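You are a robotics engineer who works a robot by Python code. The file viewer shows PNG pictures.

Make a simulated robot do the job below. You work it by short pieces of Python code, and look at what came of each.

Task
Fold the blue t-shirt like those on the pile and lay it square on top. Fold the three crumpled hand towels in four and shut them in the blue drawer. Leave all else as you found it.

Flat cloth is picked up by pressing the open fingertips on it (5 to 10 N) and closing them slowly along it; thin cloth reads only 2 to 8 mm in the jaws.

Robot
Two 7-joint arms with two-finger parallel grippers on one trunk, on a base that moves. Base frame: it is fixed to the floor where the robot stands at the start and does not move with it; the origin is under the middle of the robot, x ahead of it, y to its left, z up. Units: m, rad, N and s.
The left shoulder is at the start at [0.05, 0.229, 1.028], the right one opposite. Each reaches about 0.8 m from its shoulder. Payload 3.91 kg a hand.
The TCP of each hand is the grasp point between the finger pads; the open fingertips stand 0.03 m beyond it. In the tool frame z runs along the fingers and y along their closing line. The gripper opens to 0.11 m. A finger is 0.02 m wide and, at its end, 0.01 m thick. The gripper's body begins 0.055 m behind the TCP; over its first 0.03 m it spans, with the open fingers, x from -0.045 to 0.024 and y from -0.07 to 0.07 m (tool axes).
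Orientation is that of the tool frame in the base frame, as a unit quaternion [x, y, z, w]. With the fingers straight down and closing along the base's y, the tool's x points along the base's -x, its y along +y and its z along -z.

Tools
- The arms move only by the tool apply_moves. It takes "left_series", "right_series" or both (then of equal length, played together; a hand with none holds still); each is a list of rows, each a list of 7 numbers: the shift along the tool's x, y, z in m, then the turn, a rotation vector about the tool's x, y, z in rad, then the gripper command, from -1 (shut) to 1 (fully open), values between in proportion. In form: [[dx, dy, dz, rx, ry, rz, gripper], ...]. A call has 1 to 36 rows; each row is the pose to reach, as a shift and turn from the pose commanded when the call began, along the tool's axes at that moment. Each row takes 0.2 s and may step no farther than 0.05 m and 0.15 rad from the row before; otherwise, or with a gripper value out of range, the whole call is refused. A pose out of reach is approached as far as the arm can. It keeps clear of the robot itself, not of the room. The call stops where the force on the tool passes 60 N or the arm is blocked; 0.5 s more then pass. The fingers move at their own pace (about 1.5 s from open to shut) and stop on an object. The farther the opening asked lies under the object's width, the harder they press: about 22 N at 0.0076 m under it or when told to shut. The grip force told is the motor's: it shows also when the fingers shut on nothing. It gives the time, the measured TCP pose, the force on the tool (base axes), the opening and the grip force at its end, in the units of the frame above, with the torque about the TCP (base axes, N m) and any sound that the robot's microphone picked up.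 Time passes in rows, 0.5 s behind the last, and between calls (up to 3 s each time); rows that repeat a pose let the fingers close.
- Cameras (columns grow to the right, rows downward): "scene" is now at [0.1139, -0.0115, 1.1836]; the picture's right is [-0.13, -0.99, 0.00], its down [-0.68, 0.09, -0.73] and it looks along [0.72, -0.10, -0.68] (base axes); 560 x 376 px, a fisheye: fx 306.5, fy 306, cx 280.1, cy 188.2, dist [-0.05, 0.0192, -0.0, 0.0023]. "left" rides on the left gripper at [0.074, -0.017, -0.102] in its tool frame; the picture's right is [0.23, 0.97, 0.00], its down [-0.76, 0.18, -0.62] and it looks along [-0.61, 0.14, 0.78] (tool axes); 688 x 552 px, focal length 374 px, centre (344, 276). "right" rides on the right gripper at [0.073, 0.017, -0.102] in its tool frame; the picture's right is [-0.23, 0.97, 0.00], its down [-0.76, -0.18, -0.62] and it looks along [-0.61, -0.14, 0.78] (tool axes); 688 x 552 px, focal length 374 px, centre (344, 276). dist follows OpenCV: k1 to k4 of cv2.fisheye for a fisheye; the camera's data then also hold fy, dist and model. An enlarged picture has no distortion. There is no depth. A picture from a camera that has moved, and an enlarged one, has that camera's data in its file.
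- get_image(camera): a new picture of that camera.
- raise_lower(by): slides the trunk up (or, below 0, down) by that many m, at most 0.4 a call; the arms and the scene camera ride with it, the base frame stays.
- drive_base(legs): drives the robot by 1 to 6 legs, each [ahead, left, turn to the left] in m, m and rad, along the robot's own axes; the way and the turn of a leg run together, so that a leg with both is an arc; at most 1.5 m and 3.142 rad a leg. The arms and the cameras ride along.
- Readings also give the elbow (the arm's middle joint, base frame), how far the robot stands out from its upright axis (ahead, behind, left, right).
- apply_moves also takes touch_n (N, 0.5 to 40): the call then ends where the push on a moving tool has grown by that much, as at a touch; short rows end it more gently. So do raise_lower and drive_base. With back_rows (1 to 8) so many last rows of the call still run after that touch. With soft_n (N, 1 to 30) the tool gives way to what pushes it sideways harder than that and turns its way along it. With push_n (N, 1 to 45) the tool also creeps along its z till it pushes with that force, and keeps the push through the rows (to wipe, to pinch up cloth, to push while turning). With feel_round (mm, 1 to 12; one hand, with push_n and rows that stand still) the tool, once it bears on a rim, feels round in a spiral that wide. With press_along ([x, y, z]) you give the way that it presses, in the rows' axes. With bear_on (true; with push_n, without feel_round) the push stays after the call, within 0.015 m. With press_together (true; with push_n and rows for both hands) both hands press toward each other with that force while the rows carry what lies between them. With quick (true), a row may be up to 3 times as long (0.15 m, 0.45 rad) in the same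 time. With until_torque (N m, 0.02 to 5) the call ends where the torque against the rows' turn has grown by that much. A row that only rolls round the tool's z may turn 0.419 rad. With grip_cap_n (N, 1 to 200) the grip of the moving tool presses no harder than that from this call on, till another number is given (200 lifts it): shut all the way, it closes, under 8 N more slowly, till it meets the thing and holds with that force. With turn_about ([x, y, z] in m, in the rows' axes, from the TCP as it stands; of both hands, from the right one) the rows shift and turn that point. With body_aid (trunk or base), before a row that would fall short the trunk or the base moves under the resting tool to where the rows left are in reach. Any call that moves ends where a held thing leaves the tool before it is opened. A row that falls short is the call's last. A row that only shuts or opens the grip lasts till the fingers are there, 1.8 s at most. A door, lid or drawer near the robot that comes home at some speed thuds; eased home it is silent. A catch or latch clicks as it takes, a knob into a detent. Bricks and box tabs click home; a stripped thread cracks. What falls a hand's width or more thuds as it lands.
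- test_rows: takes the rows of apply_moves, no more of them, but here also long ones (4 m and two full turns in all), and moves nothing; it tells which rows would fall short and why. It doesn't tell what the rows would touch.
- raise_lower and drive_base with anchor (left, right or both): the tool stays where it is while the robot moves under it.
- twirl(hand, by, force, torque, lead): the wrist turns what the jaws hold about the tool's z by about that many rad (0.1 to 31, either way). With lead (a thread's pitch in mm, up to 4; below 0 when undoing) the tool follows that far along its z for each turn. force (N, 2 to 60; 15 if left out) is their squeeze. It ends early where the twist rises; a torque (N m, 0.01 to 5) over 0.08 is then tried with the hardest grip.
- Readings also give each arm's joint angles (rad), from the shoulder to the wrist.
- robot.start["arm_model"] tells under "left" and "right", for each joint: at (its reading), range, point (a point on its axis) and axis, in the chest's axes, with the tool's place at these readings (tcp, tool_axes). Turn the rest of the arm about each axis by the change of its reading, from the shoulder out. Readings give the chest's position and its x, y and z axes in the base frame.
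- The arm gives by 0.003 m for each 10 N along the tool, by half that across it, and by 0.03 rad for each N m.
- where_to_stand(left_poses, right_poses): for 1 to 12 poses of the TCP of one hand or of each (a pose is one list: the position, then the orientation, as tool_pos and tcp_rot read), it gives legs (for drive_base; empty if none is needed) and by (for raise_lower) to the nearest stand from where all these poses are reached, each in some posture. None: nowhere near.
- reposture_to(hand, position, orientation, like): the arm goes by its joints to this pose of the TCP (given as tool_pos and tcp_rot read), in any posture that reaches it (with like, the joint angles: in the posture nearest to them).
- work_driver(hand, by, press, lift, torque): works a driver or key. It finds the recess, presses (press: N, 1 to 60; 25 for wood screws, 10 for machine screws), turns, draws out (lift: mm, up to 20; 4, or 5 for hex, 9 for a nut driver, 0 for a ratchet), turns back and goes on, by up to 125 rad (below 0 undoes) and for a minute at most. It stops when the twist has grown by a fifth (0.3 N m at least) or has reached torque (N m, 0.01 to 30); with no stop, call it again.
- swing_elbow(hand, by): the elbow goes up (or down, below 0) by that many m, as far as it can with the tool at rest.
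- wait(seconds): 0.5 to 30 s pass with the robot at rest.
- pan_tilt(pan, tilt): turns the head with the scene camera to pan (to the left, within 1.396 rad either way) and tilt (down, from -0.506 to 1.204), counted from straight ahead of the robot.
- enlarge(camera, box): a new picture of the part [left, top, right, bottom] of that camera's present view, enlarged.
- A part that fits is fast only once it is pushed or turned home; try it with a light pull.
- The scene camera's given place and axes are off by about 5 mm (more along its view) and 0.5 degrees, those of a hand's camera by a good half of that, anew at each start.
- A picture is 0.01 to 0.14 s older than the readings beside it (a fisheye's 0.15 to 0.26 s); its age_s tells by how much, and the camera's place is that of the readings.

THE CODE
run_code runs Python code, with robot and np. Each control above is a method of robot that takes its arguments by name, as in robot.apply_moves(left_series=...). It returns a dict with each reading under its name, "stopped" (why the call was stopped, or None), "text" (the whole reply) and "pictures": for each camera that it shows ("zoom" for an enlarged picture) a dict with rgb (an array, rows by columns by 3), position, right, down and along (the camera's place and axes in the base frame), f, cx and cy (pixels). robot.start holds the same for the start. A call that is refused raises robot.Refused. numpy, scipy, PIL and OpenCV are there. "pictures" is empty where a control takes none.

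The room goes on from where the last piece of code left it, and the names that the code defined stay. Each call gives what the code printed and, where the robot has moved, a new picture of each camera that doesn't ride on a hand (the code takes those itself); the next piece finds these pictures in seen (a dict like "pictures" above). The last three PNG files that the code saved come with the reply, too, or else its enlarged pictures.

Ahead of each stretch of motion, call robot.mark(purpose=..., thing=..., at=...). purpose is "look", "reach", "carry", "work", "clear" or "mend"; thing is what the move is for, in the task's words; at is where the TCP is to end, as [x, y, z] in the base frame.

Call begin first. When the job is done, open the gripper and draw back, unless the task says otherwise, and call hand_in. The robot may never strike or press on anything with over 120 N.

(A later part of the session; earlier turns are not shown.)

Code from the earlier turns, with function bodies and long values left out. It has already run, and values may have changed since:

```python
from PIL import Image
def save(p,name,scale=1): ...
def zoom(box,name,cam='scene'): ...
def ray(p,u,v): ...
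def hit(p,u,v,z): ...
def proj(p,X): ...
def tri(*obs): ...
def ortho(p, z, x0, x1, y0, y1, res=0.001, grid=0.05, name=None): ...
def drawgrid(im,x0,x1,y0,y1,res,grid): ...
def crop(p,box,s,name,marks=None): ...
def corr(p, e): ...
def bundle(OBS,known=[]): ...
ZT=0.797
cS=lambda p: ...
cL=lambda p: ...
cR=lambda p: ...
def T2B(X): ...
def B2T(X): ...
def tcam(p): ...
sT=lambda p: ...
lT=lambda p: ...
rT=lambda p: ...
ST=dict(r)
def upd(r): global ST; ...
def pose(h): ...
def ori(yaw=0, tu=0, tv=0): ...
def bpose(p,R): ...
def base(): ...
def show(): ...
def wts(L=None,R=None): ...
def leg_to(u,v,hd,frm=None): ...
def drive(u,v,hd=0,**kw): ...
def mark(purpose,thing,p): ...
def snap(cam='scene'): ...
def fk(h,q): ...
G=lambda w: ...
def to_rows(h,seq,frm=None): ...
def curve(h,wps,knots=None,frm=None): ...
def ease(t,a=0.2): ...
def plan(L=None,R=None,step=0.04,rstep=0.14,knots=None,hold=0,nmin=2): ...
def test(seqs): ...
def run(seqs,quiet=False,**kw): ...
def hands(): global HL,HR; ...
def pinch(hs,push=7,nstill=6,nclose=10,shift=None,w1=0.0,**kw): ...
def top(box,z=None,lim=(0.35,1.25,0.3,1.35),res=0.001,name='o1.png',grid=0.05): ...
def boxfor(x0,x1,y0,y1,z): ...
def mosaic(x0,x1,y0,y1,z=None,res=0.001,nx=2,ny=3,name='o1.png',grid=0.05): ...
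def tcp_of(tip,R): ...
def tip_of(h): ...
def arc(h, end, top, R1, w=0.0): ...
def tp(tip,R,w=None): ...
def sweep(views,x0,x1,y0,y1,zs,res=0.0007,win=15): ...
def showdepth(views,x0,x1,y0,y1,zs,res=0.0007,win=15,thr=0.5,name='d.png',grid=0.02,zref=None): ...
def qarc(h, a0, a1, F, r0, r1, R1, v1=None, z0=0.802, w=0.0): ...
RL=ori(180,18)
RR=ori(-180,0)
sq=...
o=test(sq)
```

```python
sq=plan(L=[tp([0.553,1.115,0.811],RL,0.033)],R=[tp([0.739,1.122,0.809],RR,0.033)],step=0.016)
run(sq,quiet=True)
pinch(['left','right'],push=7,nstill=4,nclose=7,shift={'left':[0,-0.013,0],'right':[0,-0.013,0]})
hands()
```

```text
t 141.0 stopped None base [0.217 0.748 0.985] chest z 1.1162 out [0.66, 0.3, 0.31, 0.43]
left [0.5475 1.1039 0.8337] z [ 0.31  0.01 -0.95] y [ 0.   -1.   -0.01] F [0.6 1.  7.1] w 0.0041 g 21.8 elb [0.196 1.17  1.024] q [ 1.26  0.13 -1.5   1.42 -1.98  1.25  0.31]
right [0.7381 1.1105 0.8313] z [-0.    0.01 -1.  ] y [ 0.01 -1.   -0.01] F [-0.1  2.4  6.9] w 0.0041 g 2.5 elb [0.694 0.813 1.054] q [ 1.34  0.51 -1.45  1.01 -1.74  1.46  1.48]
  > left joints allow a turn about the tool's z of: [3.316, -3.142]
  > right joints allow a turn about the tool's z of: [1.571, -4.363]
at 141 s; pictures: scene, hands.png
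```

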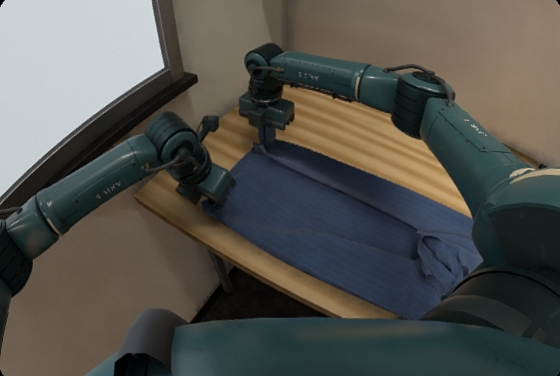

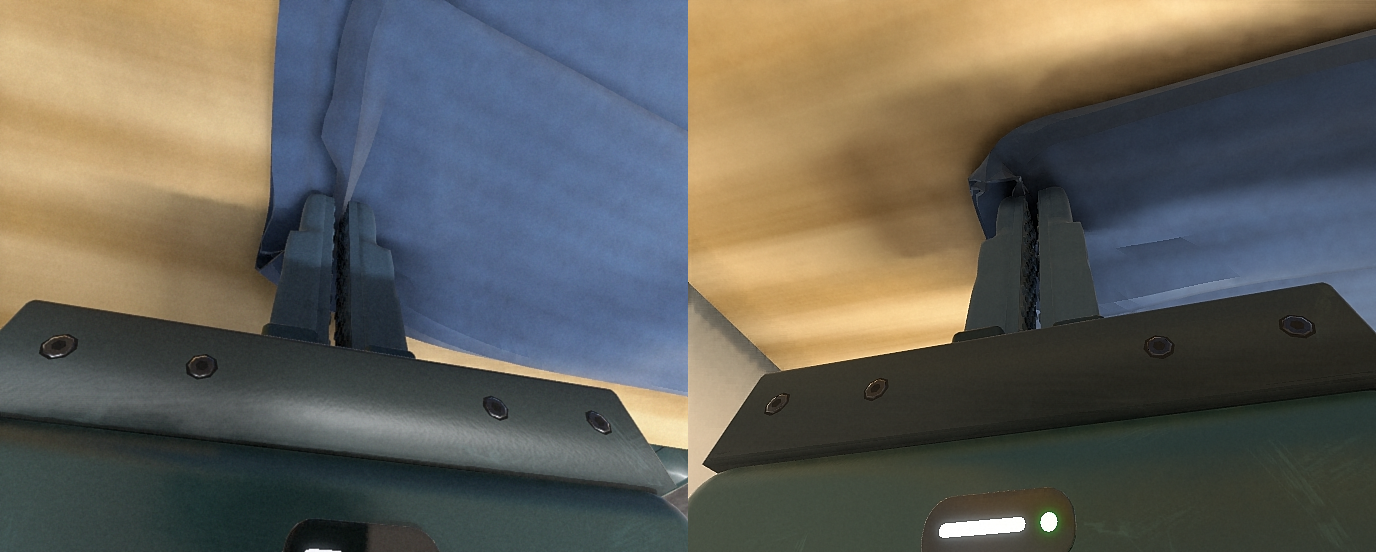

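```python
mark('work','blue t-shirt hem',[0.55,1.09,0.87])
tl=tip_of('left');tr=tip_of('right')
run(plan(L=[tp(tl+[0,-0.008,0.035],RL,0)],R=[tp(tr+[0,-0.008,0.035],RR,0)],step=0.016)); hands()
z1=zoom([185,120,305,240],'z1.png')
```

```text
t 142.1 stopped None base [0.217 0.748 0.985] chest z 1.1163 out [0.65, 0.3, 0.31, 0.44]
left [0.5477 1.0939 0.864 ] z [ 0.31  0.   -0.95] y [ 0. -1. -0.] F [-0.1 -0.8  0. ] w 0.0038 g 21.8 elb [0.199 1.172 1.039] q [ 1.31  0.13 -1.47  1.46 -1.94  1.32  0.34]
right [0.7389 1.1016 0.8617] z [-0.01 -0.   -1.  ] y [-0. -1.  0.] F [ 0.1  0.1 -0.3] w 0.0015 g 22.3 elb [0.703 0.805 1.068] q [ 1.38  0.55 -1.44  1.08 -1.72  1.53  1.52]
  > left joints allow a turn about the tool's z of: [3.316, -3.142]
  > right joints allow a turn about the tool's z of: [1.396, -4.538]
z1.png (560, 560, 3) {'position': array([0.4937, 0.7073, 1.2638]), 'right': array([ 2.779e-01, -9.606e-01,  1.000e-04]), 'down': array([-0.7212, -0.2088, -0.6605]), 'along': array([ 0.6345,  0.1835, -0.7508]), 'f': 1352.2, 'cx': 445.9, 'cy': 319.3, 'age_s': 0.201}
at 142 s; pictures: scene, hands.png, z1.png
```

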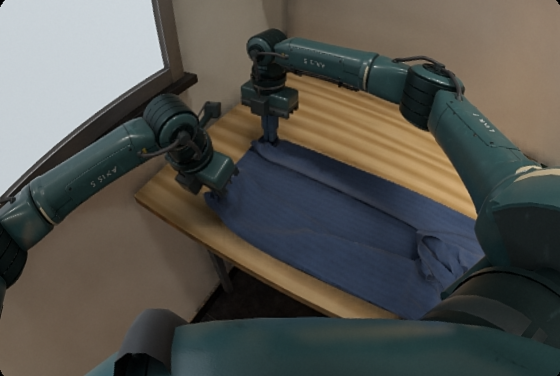

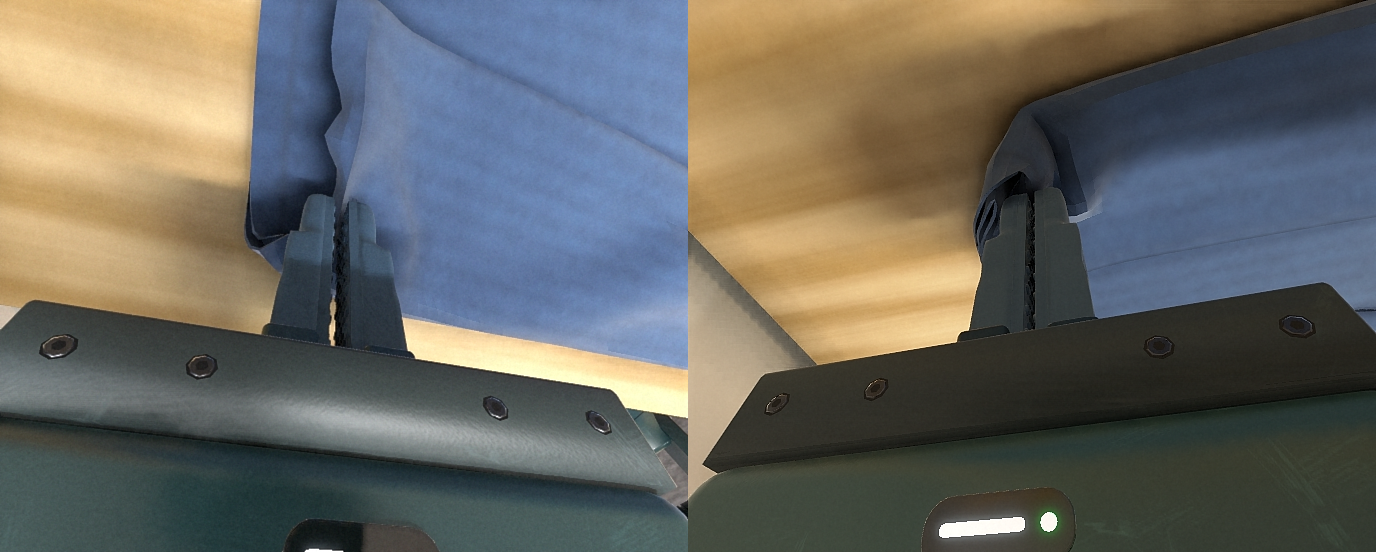

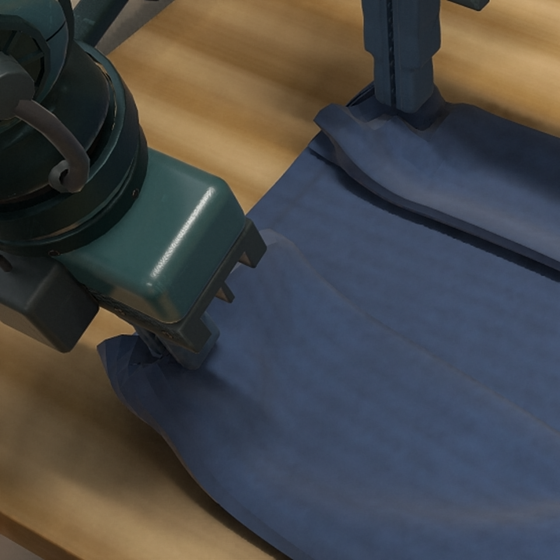

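```python
mark('mend','blue t-shirt hem',[0.55,1.10,0.86])
sq=plan(L=[tp([0.555,1.112,0.816],RL,0),tp([0.555,1.115,0.818],RL,0.04),tp([0.553,1.105,0.845],RL,0.04)],R=[tp([0.738,1.119,0.816],RR,0),tp([0.738,1.122,0.818],RR,0.04),tp([0.74,1.112,0.845],RR,0.04)],step=0.016,knots=[0,0.3,0.65,1],nmin=10)
run(sq); hands()
a=ortho(HL,ZT+0.006,0.48,0.68,1.02,1.22,res=0.0004,grid=0.025);b=ortho(HR,ZT+0.006,0.64,0.84,1.02,1.22,res=0.0004,grid=0.025)
Image.fromarray(np.hstack([a[:500,:500],b[:500,:500]])).save('o1.png')
z1=zoom([185,120,305,240],'z1.png')
```

```text
t 144.6 stopped None base [0.217 0.748 0.985] chest z 1.1164 out [0.66, 0.3, 0.32, 0.43]
left [0.5441 1.1065 0.8741] z [ 0.31 -0.01 -0.95] y [ 0.   -1.    0.01] F [ 0.1 -0.9  0.1] w 0.04 g 0.0 elb [0.192 1.177 1.043] q [ 1.32  0.15 -1.45  1.46 -1.91  1.32  0.31]
right [0.7396 1.1119 0.8756] z [ 0.  0. -1.] y [-0. -1. -0.] F [0.1 0.  0. ] w 0.0403 g 0.1 elb [0.698 0.814 1.074] q [ 1.41  0.52 -1.43  1.04 -1.72  1.55  1.5 ]
  > left joints allow a turn about the tool's z of: [3.316, -3.142]
  > right joints allow a turn about the tool's z of: [1.396, -4.363]
z1.png (560, 560, 3) {'position': array([0.4937, 0.7072, 1.2638]), 'right': array([ 0.2779, -0.9606,  0.    ]), 'down': array([-0.7212, -0.2087, -0.6606]), 'along': array([ 0.6346,  0.1836, -0.7508]), 'f': 1352.2, 'cx': 445.9, 'cy': 319.3, 'age_s': 0.2}
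at 145 s; pictures: scene, hands.png, o1.png, z1.png
```

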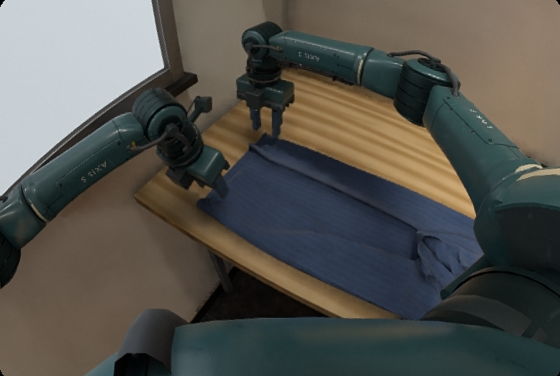

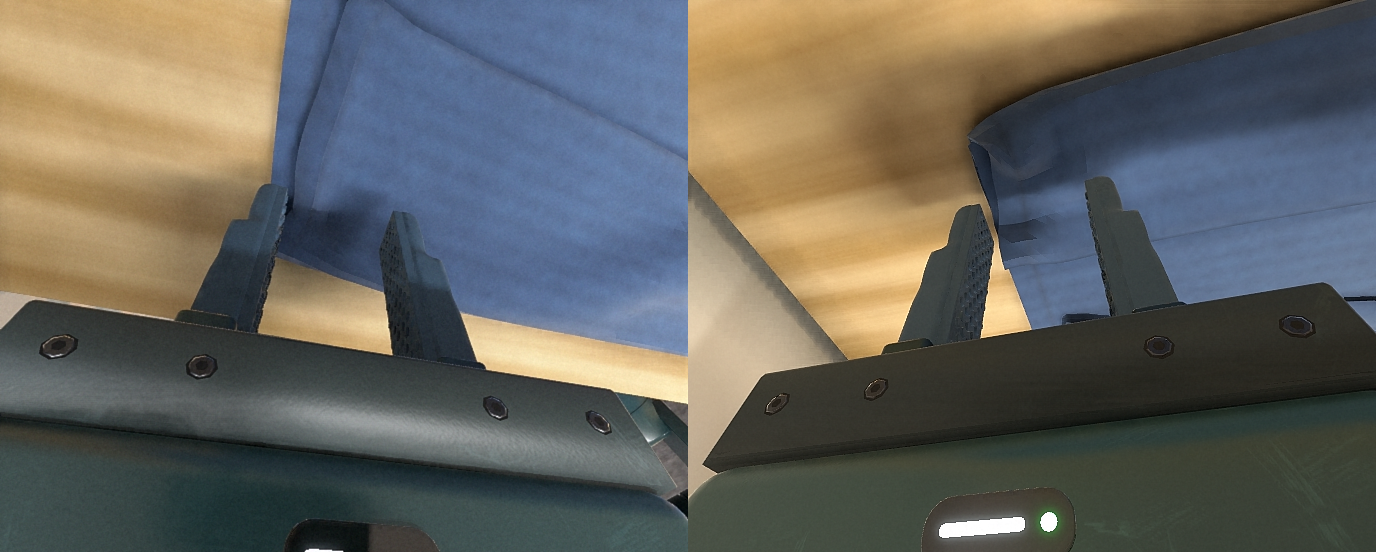

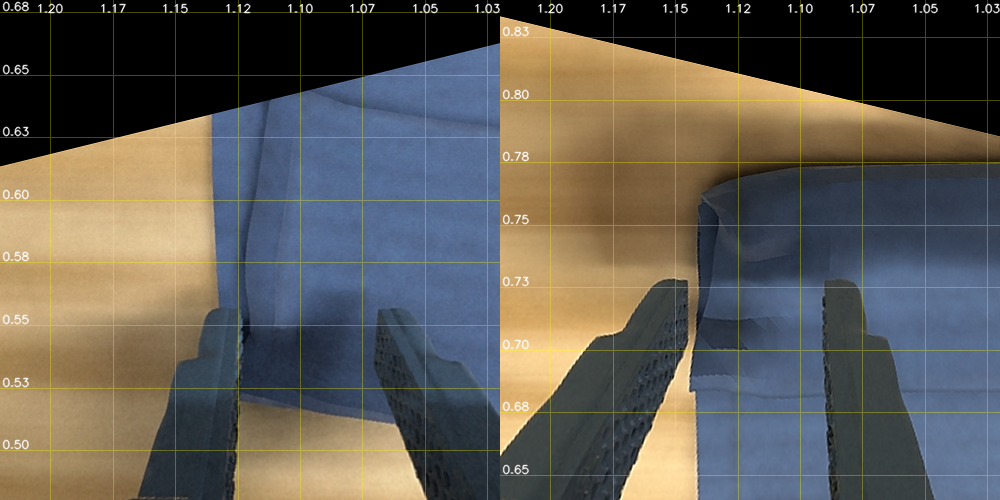

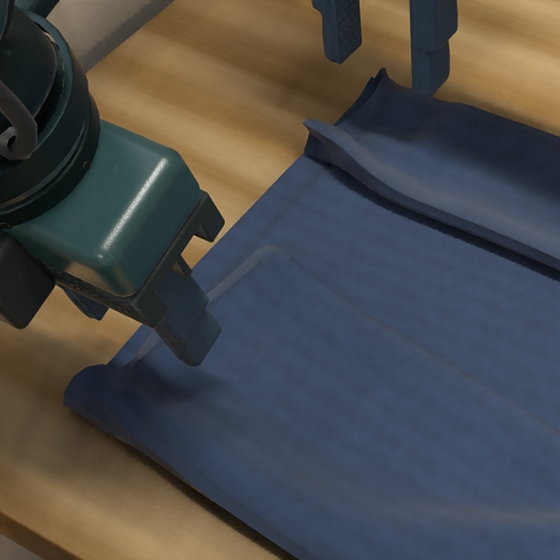

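```python
sq=plan(L=[tp([0.551,1.088,0.811],RL,0.04)],R=[tp([0.738,1.100,0.809],RR,0.04)],step=0.016)
run(sq,quiet=True)
pinch(['left','right'],push=9,nstill=5,nclose=10)
hands(); z1=zoom([185,120,305,240],'z1.png')
```

```text
t 149.9 stopped None base [0.217 0.748 0.985] chest z 1.1162 out [0.65, 0.3, 0.31, 0.44]
left [0.5444 1.0877 0.8338] z [ 0.32  0.   -0.95] y [-0.   -1.   -0.01] F [-0.3 -0.7  8.5] w 0.0036 g 21.6 elb [0.196 1.169 1.023] q [ 1.26  0.13 -1.51  1.46 -2.    1.26  0.35]
right [0.7382 1.1006 0.8318] z [-0.    0.01 -1.  ] y [ 0.01 -1.   -0.01] F [ 0.5 -0.2 10. ] w 0.009 g 14.6 elb [0.7   0.804 1.054] q [ 1.33  0.54 -1.45  1.06 -1.75  1.47  1.5 ]
  > left joints allow a turn about the tool's z of: [3.316, -3.142]
  > right joints allow a turn about the tool's z of: [1.571, -4.363]
z1.png (560, 560, 3) {'position': array([0.4921, 0.7065, 1.2641]), 'right': array([ 2.779e-01, -9.606e-01, -3.000e-04]), 'down': array([-0.7201, -0.2082, -0.6619]), 'along': array([ 0.6358,  0.1842, -0.7495]), 'f': 1352.2, 'cx': 445.9, 'cy': 319.3, 'age_s': 0.222}
at 150 s; pictures: scene, hands.png, z1.png
```

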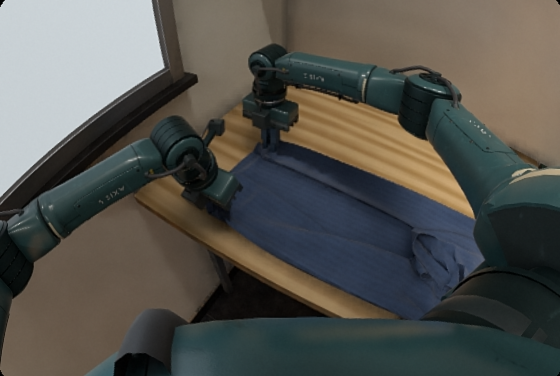

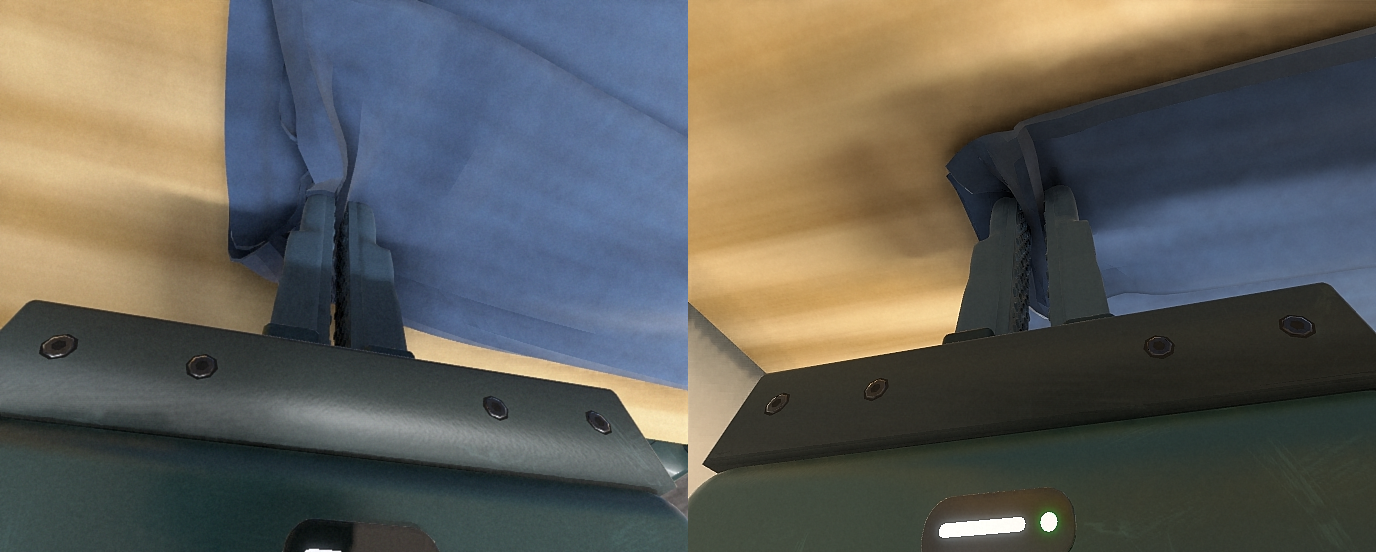

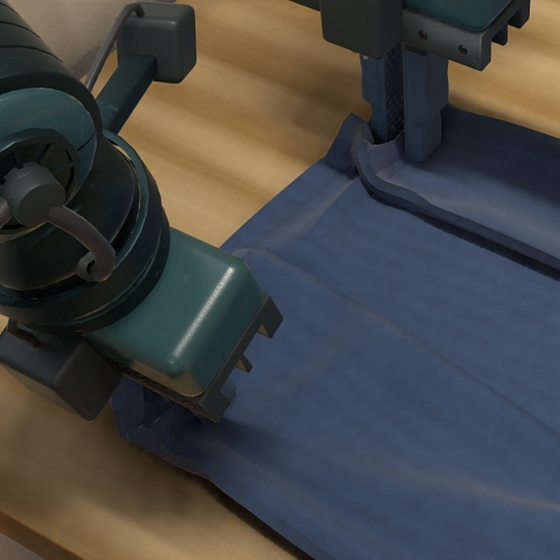

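```python
print(B2T(ST['left_moment']),B2T(ST['right_moment']))
RL=ori(180,0)
sq=plan(L=[tp([0.553,1.098,0.815],ori(180,14),0.04),tp([0.55,1.10,0.838],RL,0.042)],step=0.014,knots=[0,0.5,1],nmin=8)
o=test(sq)
if 'every row is in reach' in o['text']:
    run(sq); hands(); print(B2T(ST['left_moment']))
    a=ortho(HL,ZT+0.006,0.48,0.68,1.02,1.22,res=0.0004,grid=0.025,name='o1.png')
```

```text
[ 0.15815982 -0.05182154  0.09      ] [-0.0344725   0.05302496  0.02      ]
test: 8 rows; every row is in reach
t 152.5 stopped None base [0.217 0.748 0.985] chest z 1.1163 out [0.65, 0.3, 0.3, 0.44]
left [0.5505 1.0996 0.8619] z [-0.01 -0.01 -1.  ] y [-0.   -1.    0.01] F [-0.5 -0.3 -0.1] w 0.0402 g 0.1 elb [0.254 1.138 1.059] q [ 1.38 -0.08 -1.5   1.1  -1.77  1.57  0.18]
right [0.7383 1.1007 0.8318] z [-0.  0. -1.] y [ 0.01 -1.   -0.  ] F [-0.2 -0.4  8.9] w 0.009 g 14.8 elb [0.7   0.803 1.054] q [ 1.33  0.55 -1.45  1.07 -1.74  1.47  1.5 ]
  > left joints allow a turn about the tool's z of: [3.142, -2.793]
[ 0.04203139 -0.08205707  0.        ]
at 153 s; pictures: scene, hands.png, o1.png
```

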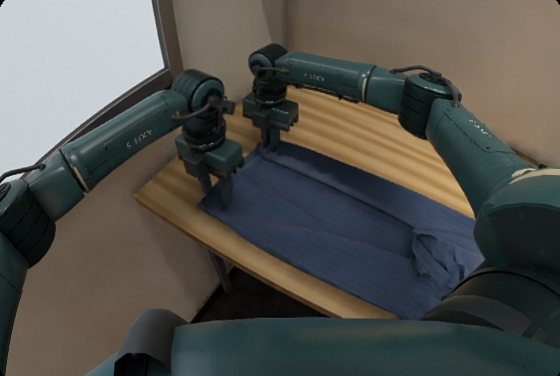

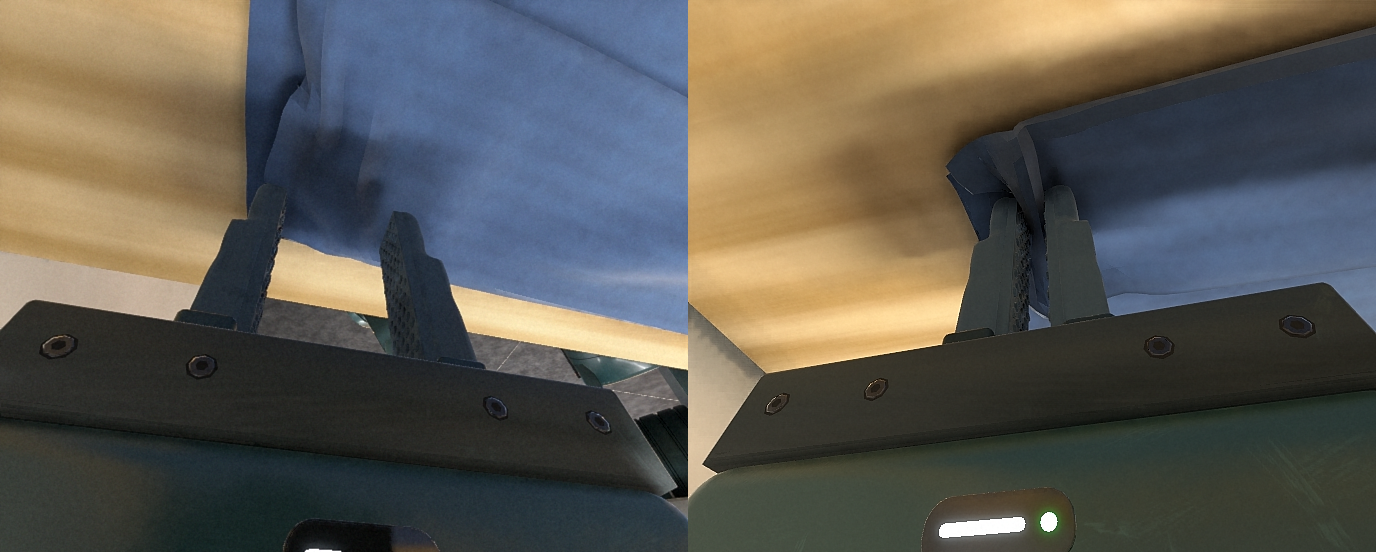

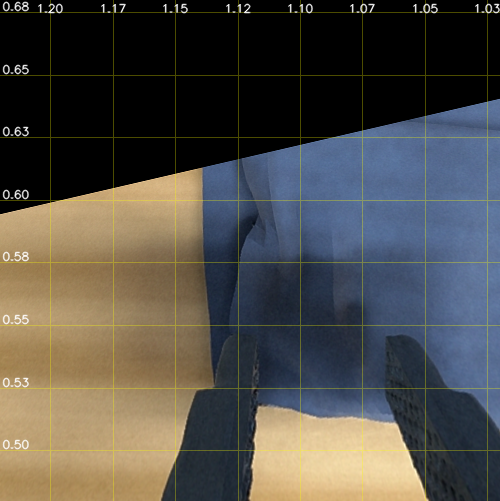

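```python
M0=B2T(ST['left_moment']);F0=B2T(ST['left_contact_force'])
run(plan(L=[tp([0.549,1.092,0.808],RL,0.04)],step=0.016),quiet=True)
pl,Rl=pose('left')
run({'left':[(pl,Rl,0.04)]*6},push_n=9,bear_on=True)
print('dM',B2T(ST['left_moment'])-M0,'dF',B2T(ST['left_contact_force'])-F0); hands()
```

```text
t 154.8 stopped None base [0.217 0.748 0.985] chest z 1.1163 out [0.65, 0.3, 0.3, 0.44]
left [0.5496 1.0923 0.8323] z [ 0.  0. -1.] y [-0. -1. -0.] F [-1.2 -0.1  9.1] w 0.0402 g 0.0 elb [0.253 1.135 1.044] q [ 1.33 -0.08 -1.54  1.11 -1.81  1.51  0.2 ]
right [0.7382 1.1006 0.8318] z [-0.    0.01 -1.  ] y [ 0.01 -1.   -0.01] F [0.2 0.3 8.7] w 0.009 g 14.5 elb [0.7   0.804 1.054] q [ 1.33  0.55 -1.45  1.07 -1.75  1.47  1.5 ]
  > left joints allow a turn about the tool's z of: [3.142, -2.793]
dM [0.02611134 0.05846536 0.01      ] dF [-0.68142726  0.23591712  9.2       ]
at 155 s; pictures: scene, hands.png
```

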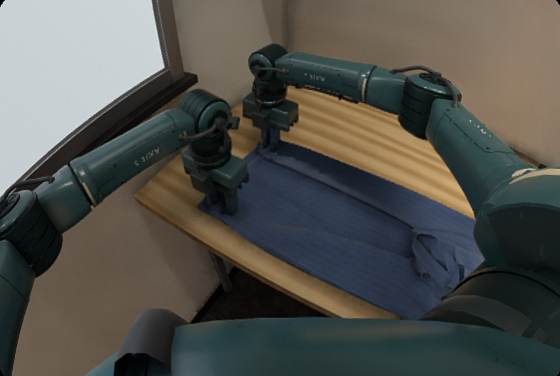

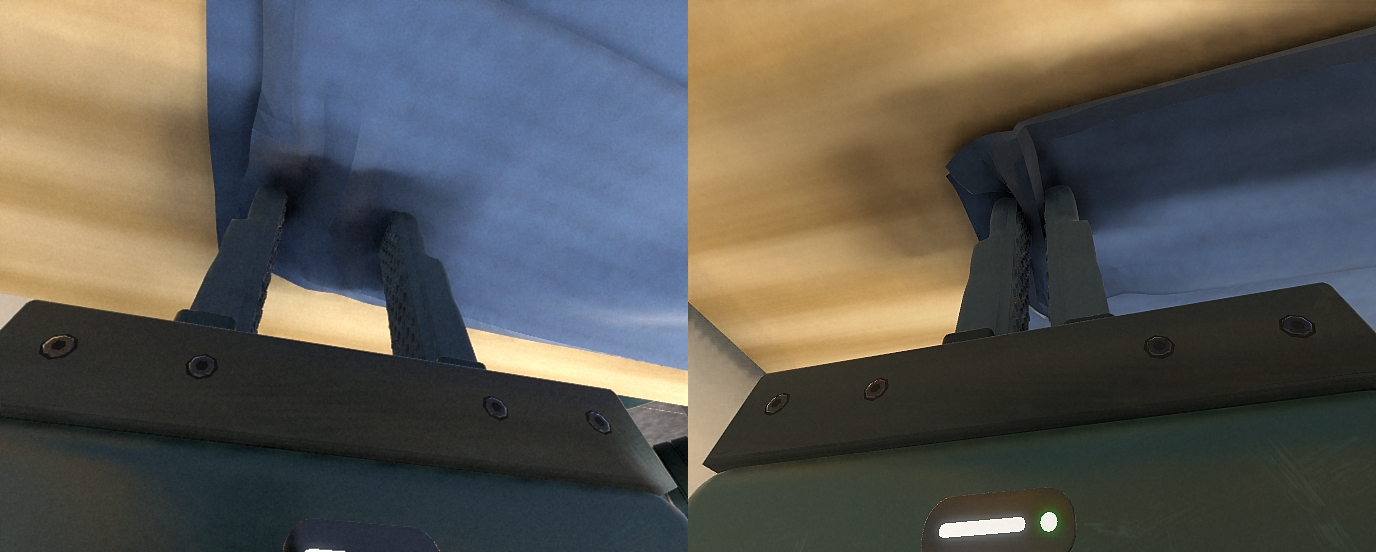

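```python
pinch(['left'],push=9,nstill=1,nclose=11)
hands(); z1=zoom([185,120,305,240],'z1.png')
```

```text
t 158.8 stopped None base [0.217 0.748 0.985] chest z 1.1163 out [0.65, 0.3, 0.3, 0.44]
left [0.5501 1.0908 0.8323] z [ 0.  0. -1.] y [-0. -1. -0.] F [-1.9 -2.7  8.7] w 0.0041 g 22.3 elb [0.254 1.135 1.044] q [ 1.33 -0.09 -1.54  1.11 -1.81  1.51  0.21]
right [0.7382 1.1005 0.8319] z [-0.    0.01 -1.  ] y [ 0.01 -1.   -0.01] F [0.3 0.3 8. ] w 0.009 g 14.4 elb [0.7   0.804 1.054] q [ 1.33  0.55 -1.45  1.07 -1.75  1.47  1.5 ]
  > left joints allow a turn about the tool's z of: [3.142, -2.793]
z1.png (560, 560, 3) {'position': array([0.4921, 0.7064, 1.264 ]), 'right': array([ 2.779e-01, -9.606e-01, -4.000e-04]), 'down': array([-0.7201, -0.2081, -0.6619]), 'along': array([ 0.6357,  0.1842, -0.7496]), 'f': 1352.2, 'cx': 445.9, 'cy': 319.3, 'age_s': 0.228}
at 159 s; pictures: scene, hands.png, z1.png
```

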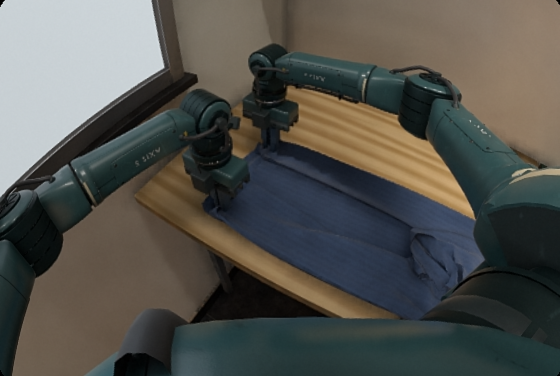

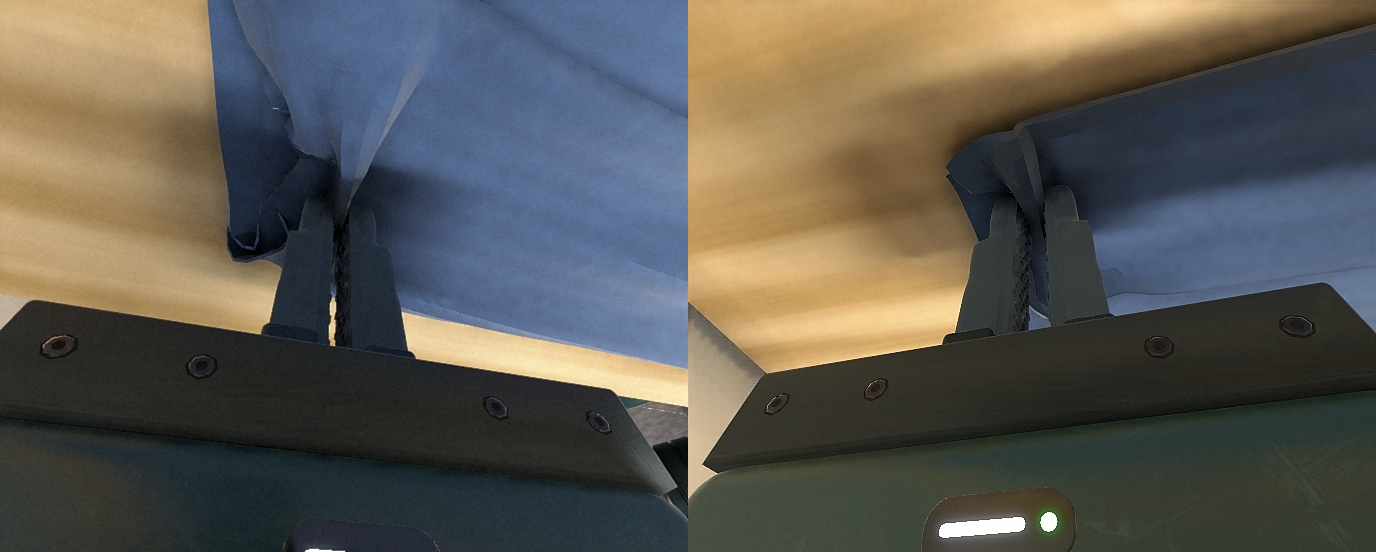

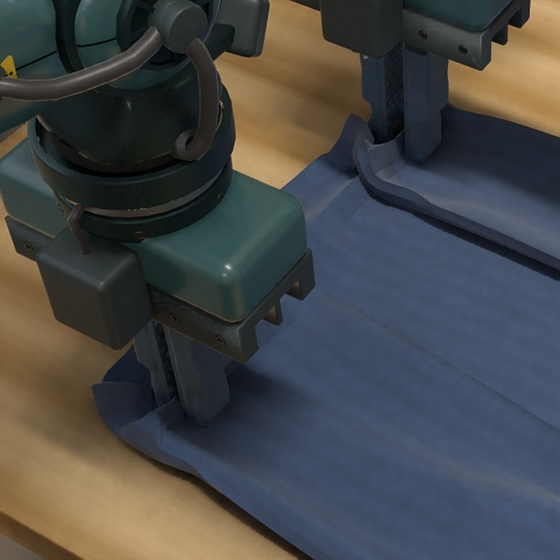

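```python
mark('work','blue t-shirt hem',[0.54,0.53,0.86])
RL=ori(180,12,6);RR=ori(-180,0,6)
sq=plan(L=[tp([0.548,1.075,0.86],ori(180,6,0),0),tp([0.543,1.0,0.93],RL,0)],R=[tp([0.74,1.085,0.86],ori(-180,0,0),0),tp([0.744,1.008,0.93],RR,0)],step=0.024)
o=test(sq)
if 'every row is in reach' in o['text']:
    run(sq); hands(); z1=zoom([200,90,420,280],'z1.png')
```

```text
test: 10 rows; every row is in reach
t 161.2 stopped None base [0.217 0.748 0.985] chest z 1.1166 out [0.57, 0.3, 0.3, 0.54]
left [0.5368 0.9994 0.9546] z [ 0.2   0.1  -0.97] y [ 0.01 -0.99 -0.1 ] F [ 0.2 -0.8 -0.1] w 0.0038 g 22.0 elb [0.251 1.147 1.099] q [ 1.5  -0.06 -1.44  1.6  -1.84  1.61  0.65]
right [0.7429 1.0058 0.9559] z [ 0.   0.1 -1. ] y [-0.01 -1.   -0.1 ] F [ 0.   0.3 -0.3] w 0.0087 g 13.8 elb [0.741 0.69  1.099] q [ 1.46  0.95 -1.33  1.61 -1.64  1.63  1.64]
  > left joints allow a turn about the tool's z of: [3.665, -2.443]
  > right joints allow a turn about the tool's z of: [1.396, -4.538]
z1.png (560, 560, 3) {'position': array([0.4937, 0.7072, 1.2638]), 'right': array([ 0.2779, -0.9606,  0.    ]), 'down': array([-0.7212, -0.2087, -0.6606]), 'along': array([ 0.6345,  0.1836, -0.7508]), 'f': 700.6, 'cx': 195.7, 'cy': 288.9, 'age_s': 0.208}
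at 162 s; pictures: scene, hands.png, z1.png
```

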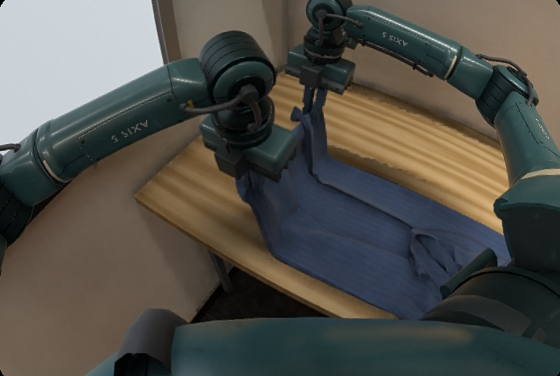

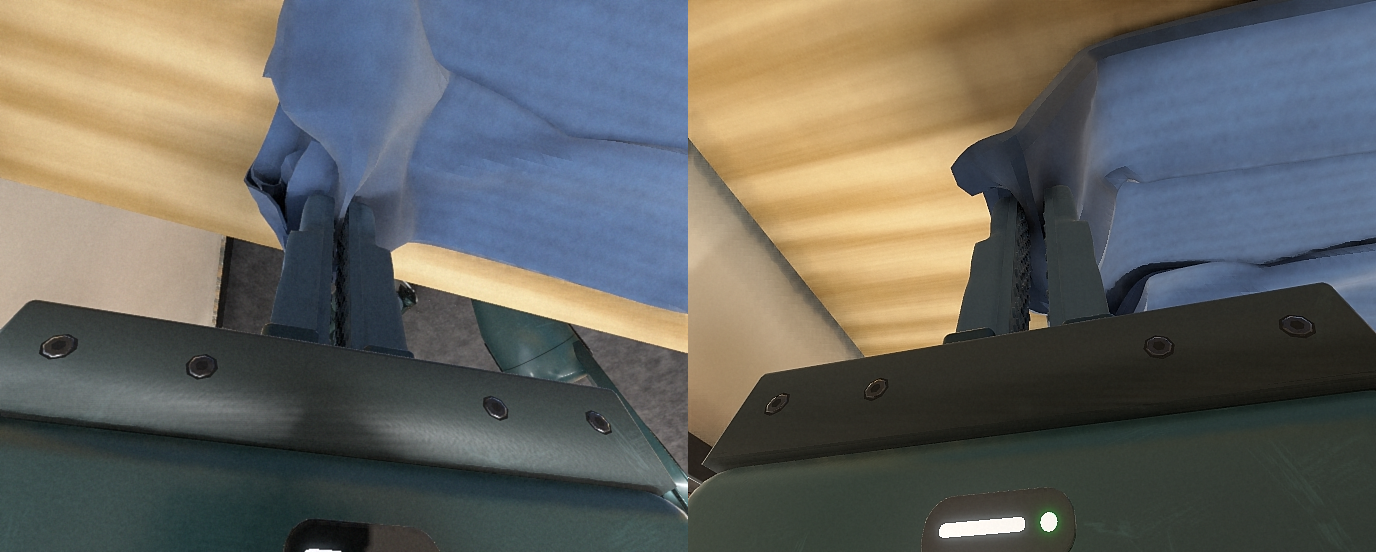

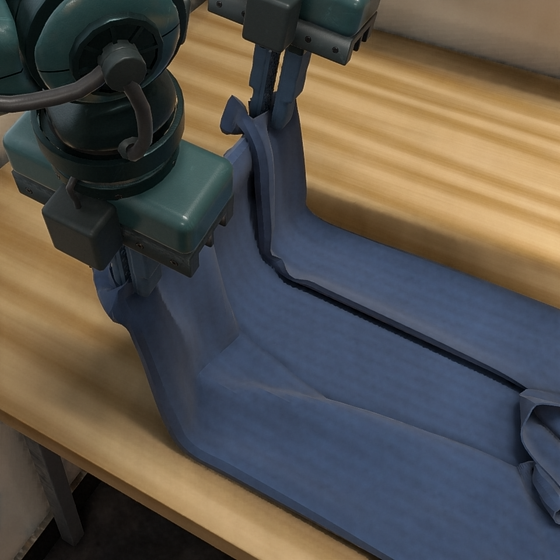

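```python
b=base()
drive(b[0]-0.003,b[1]-0.375,b[2])
if not ST['stopped']:
    drive(0.185,0.43,0.35,anchor='both')
    upd(robot.pan_tilt(pan=0.0,tilt=0.85))
    hands(); _=mosaic(0.42,0.95,0.30,1.0,nx=2,ny=2)
```

```text
t 164.3 stopped None base [0.21  0.36  0.994] chest z 1.1163 out [0.57, 0.3, 0.3, 0.54]
left [0.5324 0.6208 0.9537] z [ 0.2   0.1  -0.97] y [ 0.02 -1.   -0.1 ] F [-0.  -0.7 -0.3] w 0.0038 g 21.8 elb [0.246 0.767 1.099] q [ 1.5  -0.06 -1.44  1.6  -1.84  1.61  0.64]
right [0.7386 0.6286 0.955 ] z [ 0.   0.1 -1. ] y [-0.  -1.  -0.1] F [-0.3  0.2 -0.5] w 0.0087 g 13.5 elb [0.739 0.313 1.099] q [ 1.46  0.95 -1.33  1.61 -1.64  1.63  1.64]
t 170.1 stopped None base [0.186 0.43  0.355] chest z 1.1162 out [0.67, 0.3, 0.41, 0.3]
left [0.5309 0.6218 0.954 ] z [ 0.21  0.1  -0.97] y [ 0.03 -0.99 -0.1 ] F [-0.4 -0.4 -0.2] w 0.0038 g 21.9 elb [0.377 0.876 1.09 ] q [ 1.46  0.46 -1.39  2.07 -1.82  1.76  1.22]
right [0.7373 0.6309 0.9553] z [ 0.01  0.1  -1.  ] y [ 0.  -1.  -0.1] F [-0.1 -0.  -0.2] w 0.0087 g 14.0 elb [0.603 0.345 1.111] q [ 1.54  0.06 -1.39  0.88 -1.68  1.6   1.18]
at 172 s; pictures: scene, hands.png, o1.png
```

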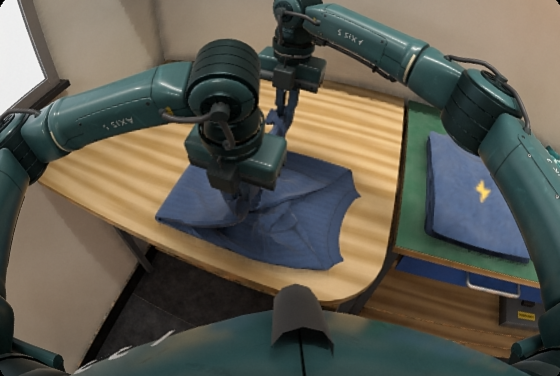

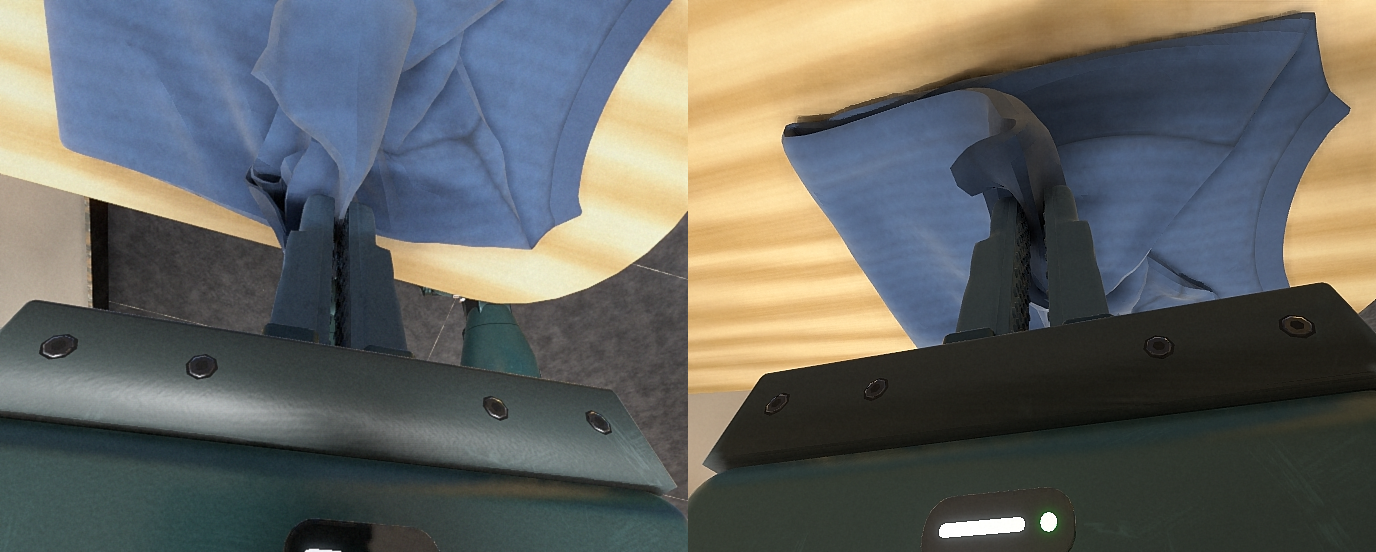

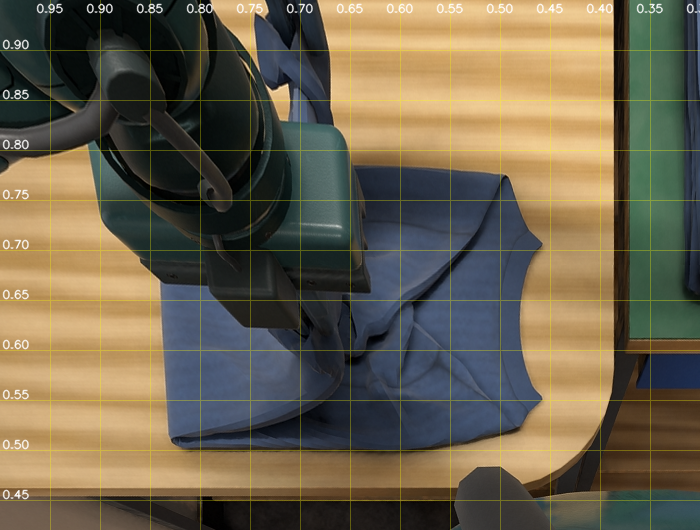

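```python
RL=ori(180,8,35);RR=ori(-180,0,35)
sq=plan(L=[tp([0.537,0.575,0.885],ori(180,10,22),0),tp([0.537,0.553,0.822],RL,0)],R=[tp([0.74,0.578,0.885],ori(-180,0,22),0),tp([0.741,0.553,0.822],RR,0)],step=0.022)
o=test(sq)
if 'every row is in reach' in o['text']:
    run(sq); hands(); _=mosaic(0.42,0.95,0.30,1.0,nx=2,ny=2)
```

```text
test: 10 rows; every row is in reach
t 174.5 stopped None base [0.186 0.43  0.355] chest z 1.1137 out [0.63, 0.3, 0.3, 0.46]
left [0.5325 0.536  0.8471] z [ 0.13  0.57 -0.81] y [ 0.04 -0.82 -0.57] F [-0.7 -0.1  0. ] w 0.0038 g 21.8 elb [0.461 0.698 1.124] q [ 1.63 -0.19 -1.98  1.66 -1.74  1.74  1.49]
right [0.7406 0.5359 0.8466] z [ 0.    0.57 -0.82] y [-0.   -0.82 -0.57] F [-0.3  0.1  0.3] w 0.008 g 12.5 elb [0.595 0.164 1.004] q [ 1.12  0.62 -1.23  1.45 -1.65  1.04  1.05]
  > left joints allow a turn about the tool's z of: [4.363, -1.571]
  > right joints allow a turn about the tool's z of: [1.92, -4.014]
at 175 s; pictures: scene, hands.png, o1.png
```

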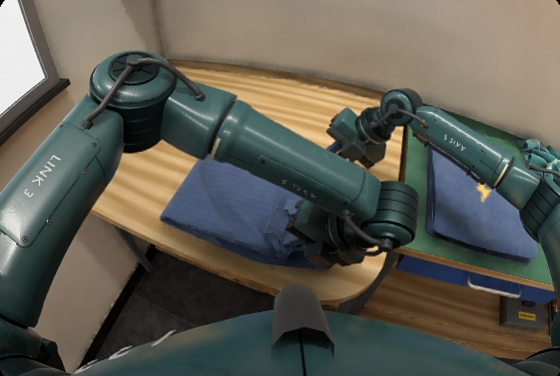

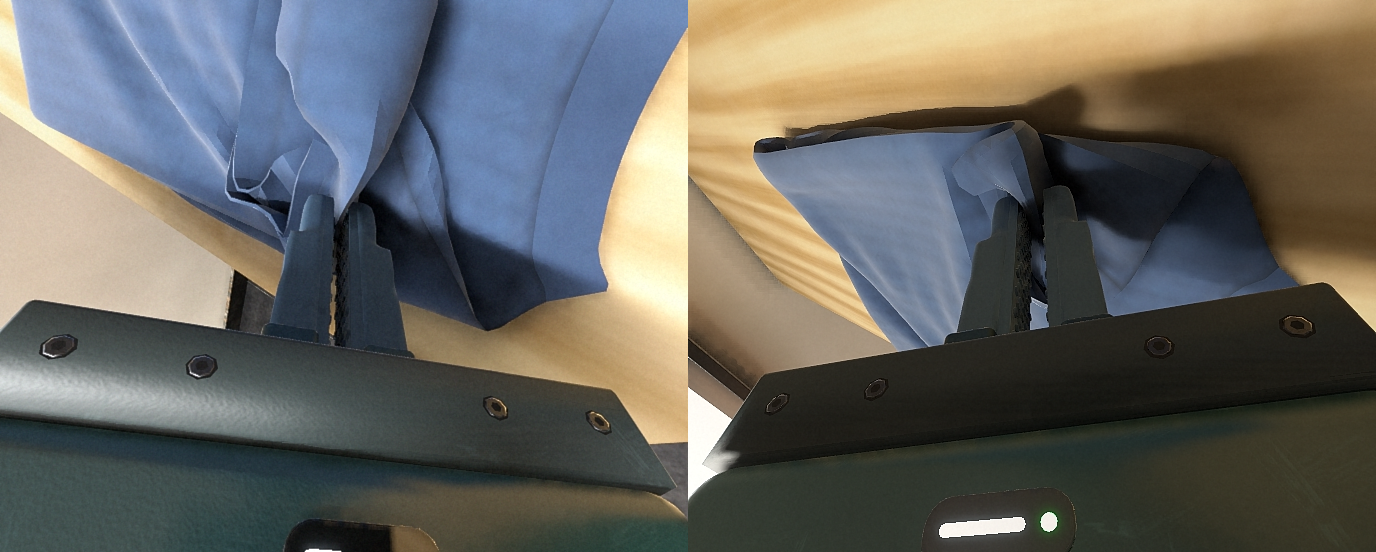

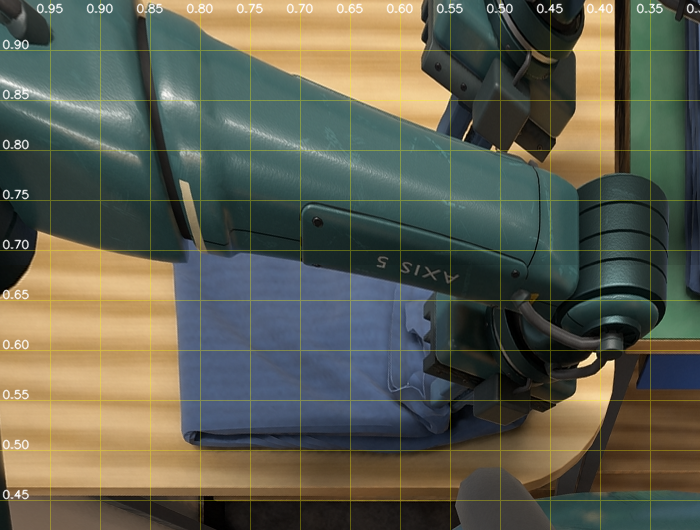

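```python
mark('clear','blue t-shirt hem',[0.53,0.53,0.93])
RL=ori(180,8,42);RR=ori(-180,0,45)
s=plan(L=[tp([0.537,0.553,0.878],RL,0)],R=[tp([0.741,0.551,0.878],RR,0)],step=0.025)
for h,u,R_ in(('left',0.537,RL),('right',0.741,RR)):
    s[h]+=[tp([u,0.551,0.88],R_,0.06),tp([u,0.547,0.886],R_,0.06),tp([u,0.543,0.896],R_,0.06),tp([u,0.54,0.906],R_,0.06),tp([u,0.54,0.912],R_,0.06)]
o=test(s)
if 'every row is in reach' in o['text']:
    run(s); hands(); _=mosaic(0.42,0.95,0.30,1.0,nx=2,ny=2)
```

```text
test: 8 rows; every row is in reach
t 176.7 stopped None base [0.186 0.43  0.355] chest z 1.1164 out [0.62, 0.3, 0.3, 0.5]
left [0.5324 0.5191 0.9345] z [ 0.13  0.67 -0.74] y [ 0.05 -0.74 -0.67] F [-1.5 -0.6 -0.3] w 0.0601 g 0.0 elb [0.452 0.661 1.197] q [ 1.87 -0.29 -1.93  1.62 -1.5   1.84  1.46]
right [0.7411 0.5185 0.9333] z [-0.    0.7  -0.71] y [ 0.   -0.71 -0.7 ] F [0.  0.3 0.1] w 0.0601 g 0.0 elb [0.59  0.129 1.025] q [ 1.14  0.74 -1.1   1.58 -1.5   1.04  1.02]
  > left joints allow a turn about the tool's z of: [4.363, -1.571]
  > right joints allow a turn about the tool's z of: [1.92, -4.014]
at 177 s; pictures: scene, hands.png, o1.png
```

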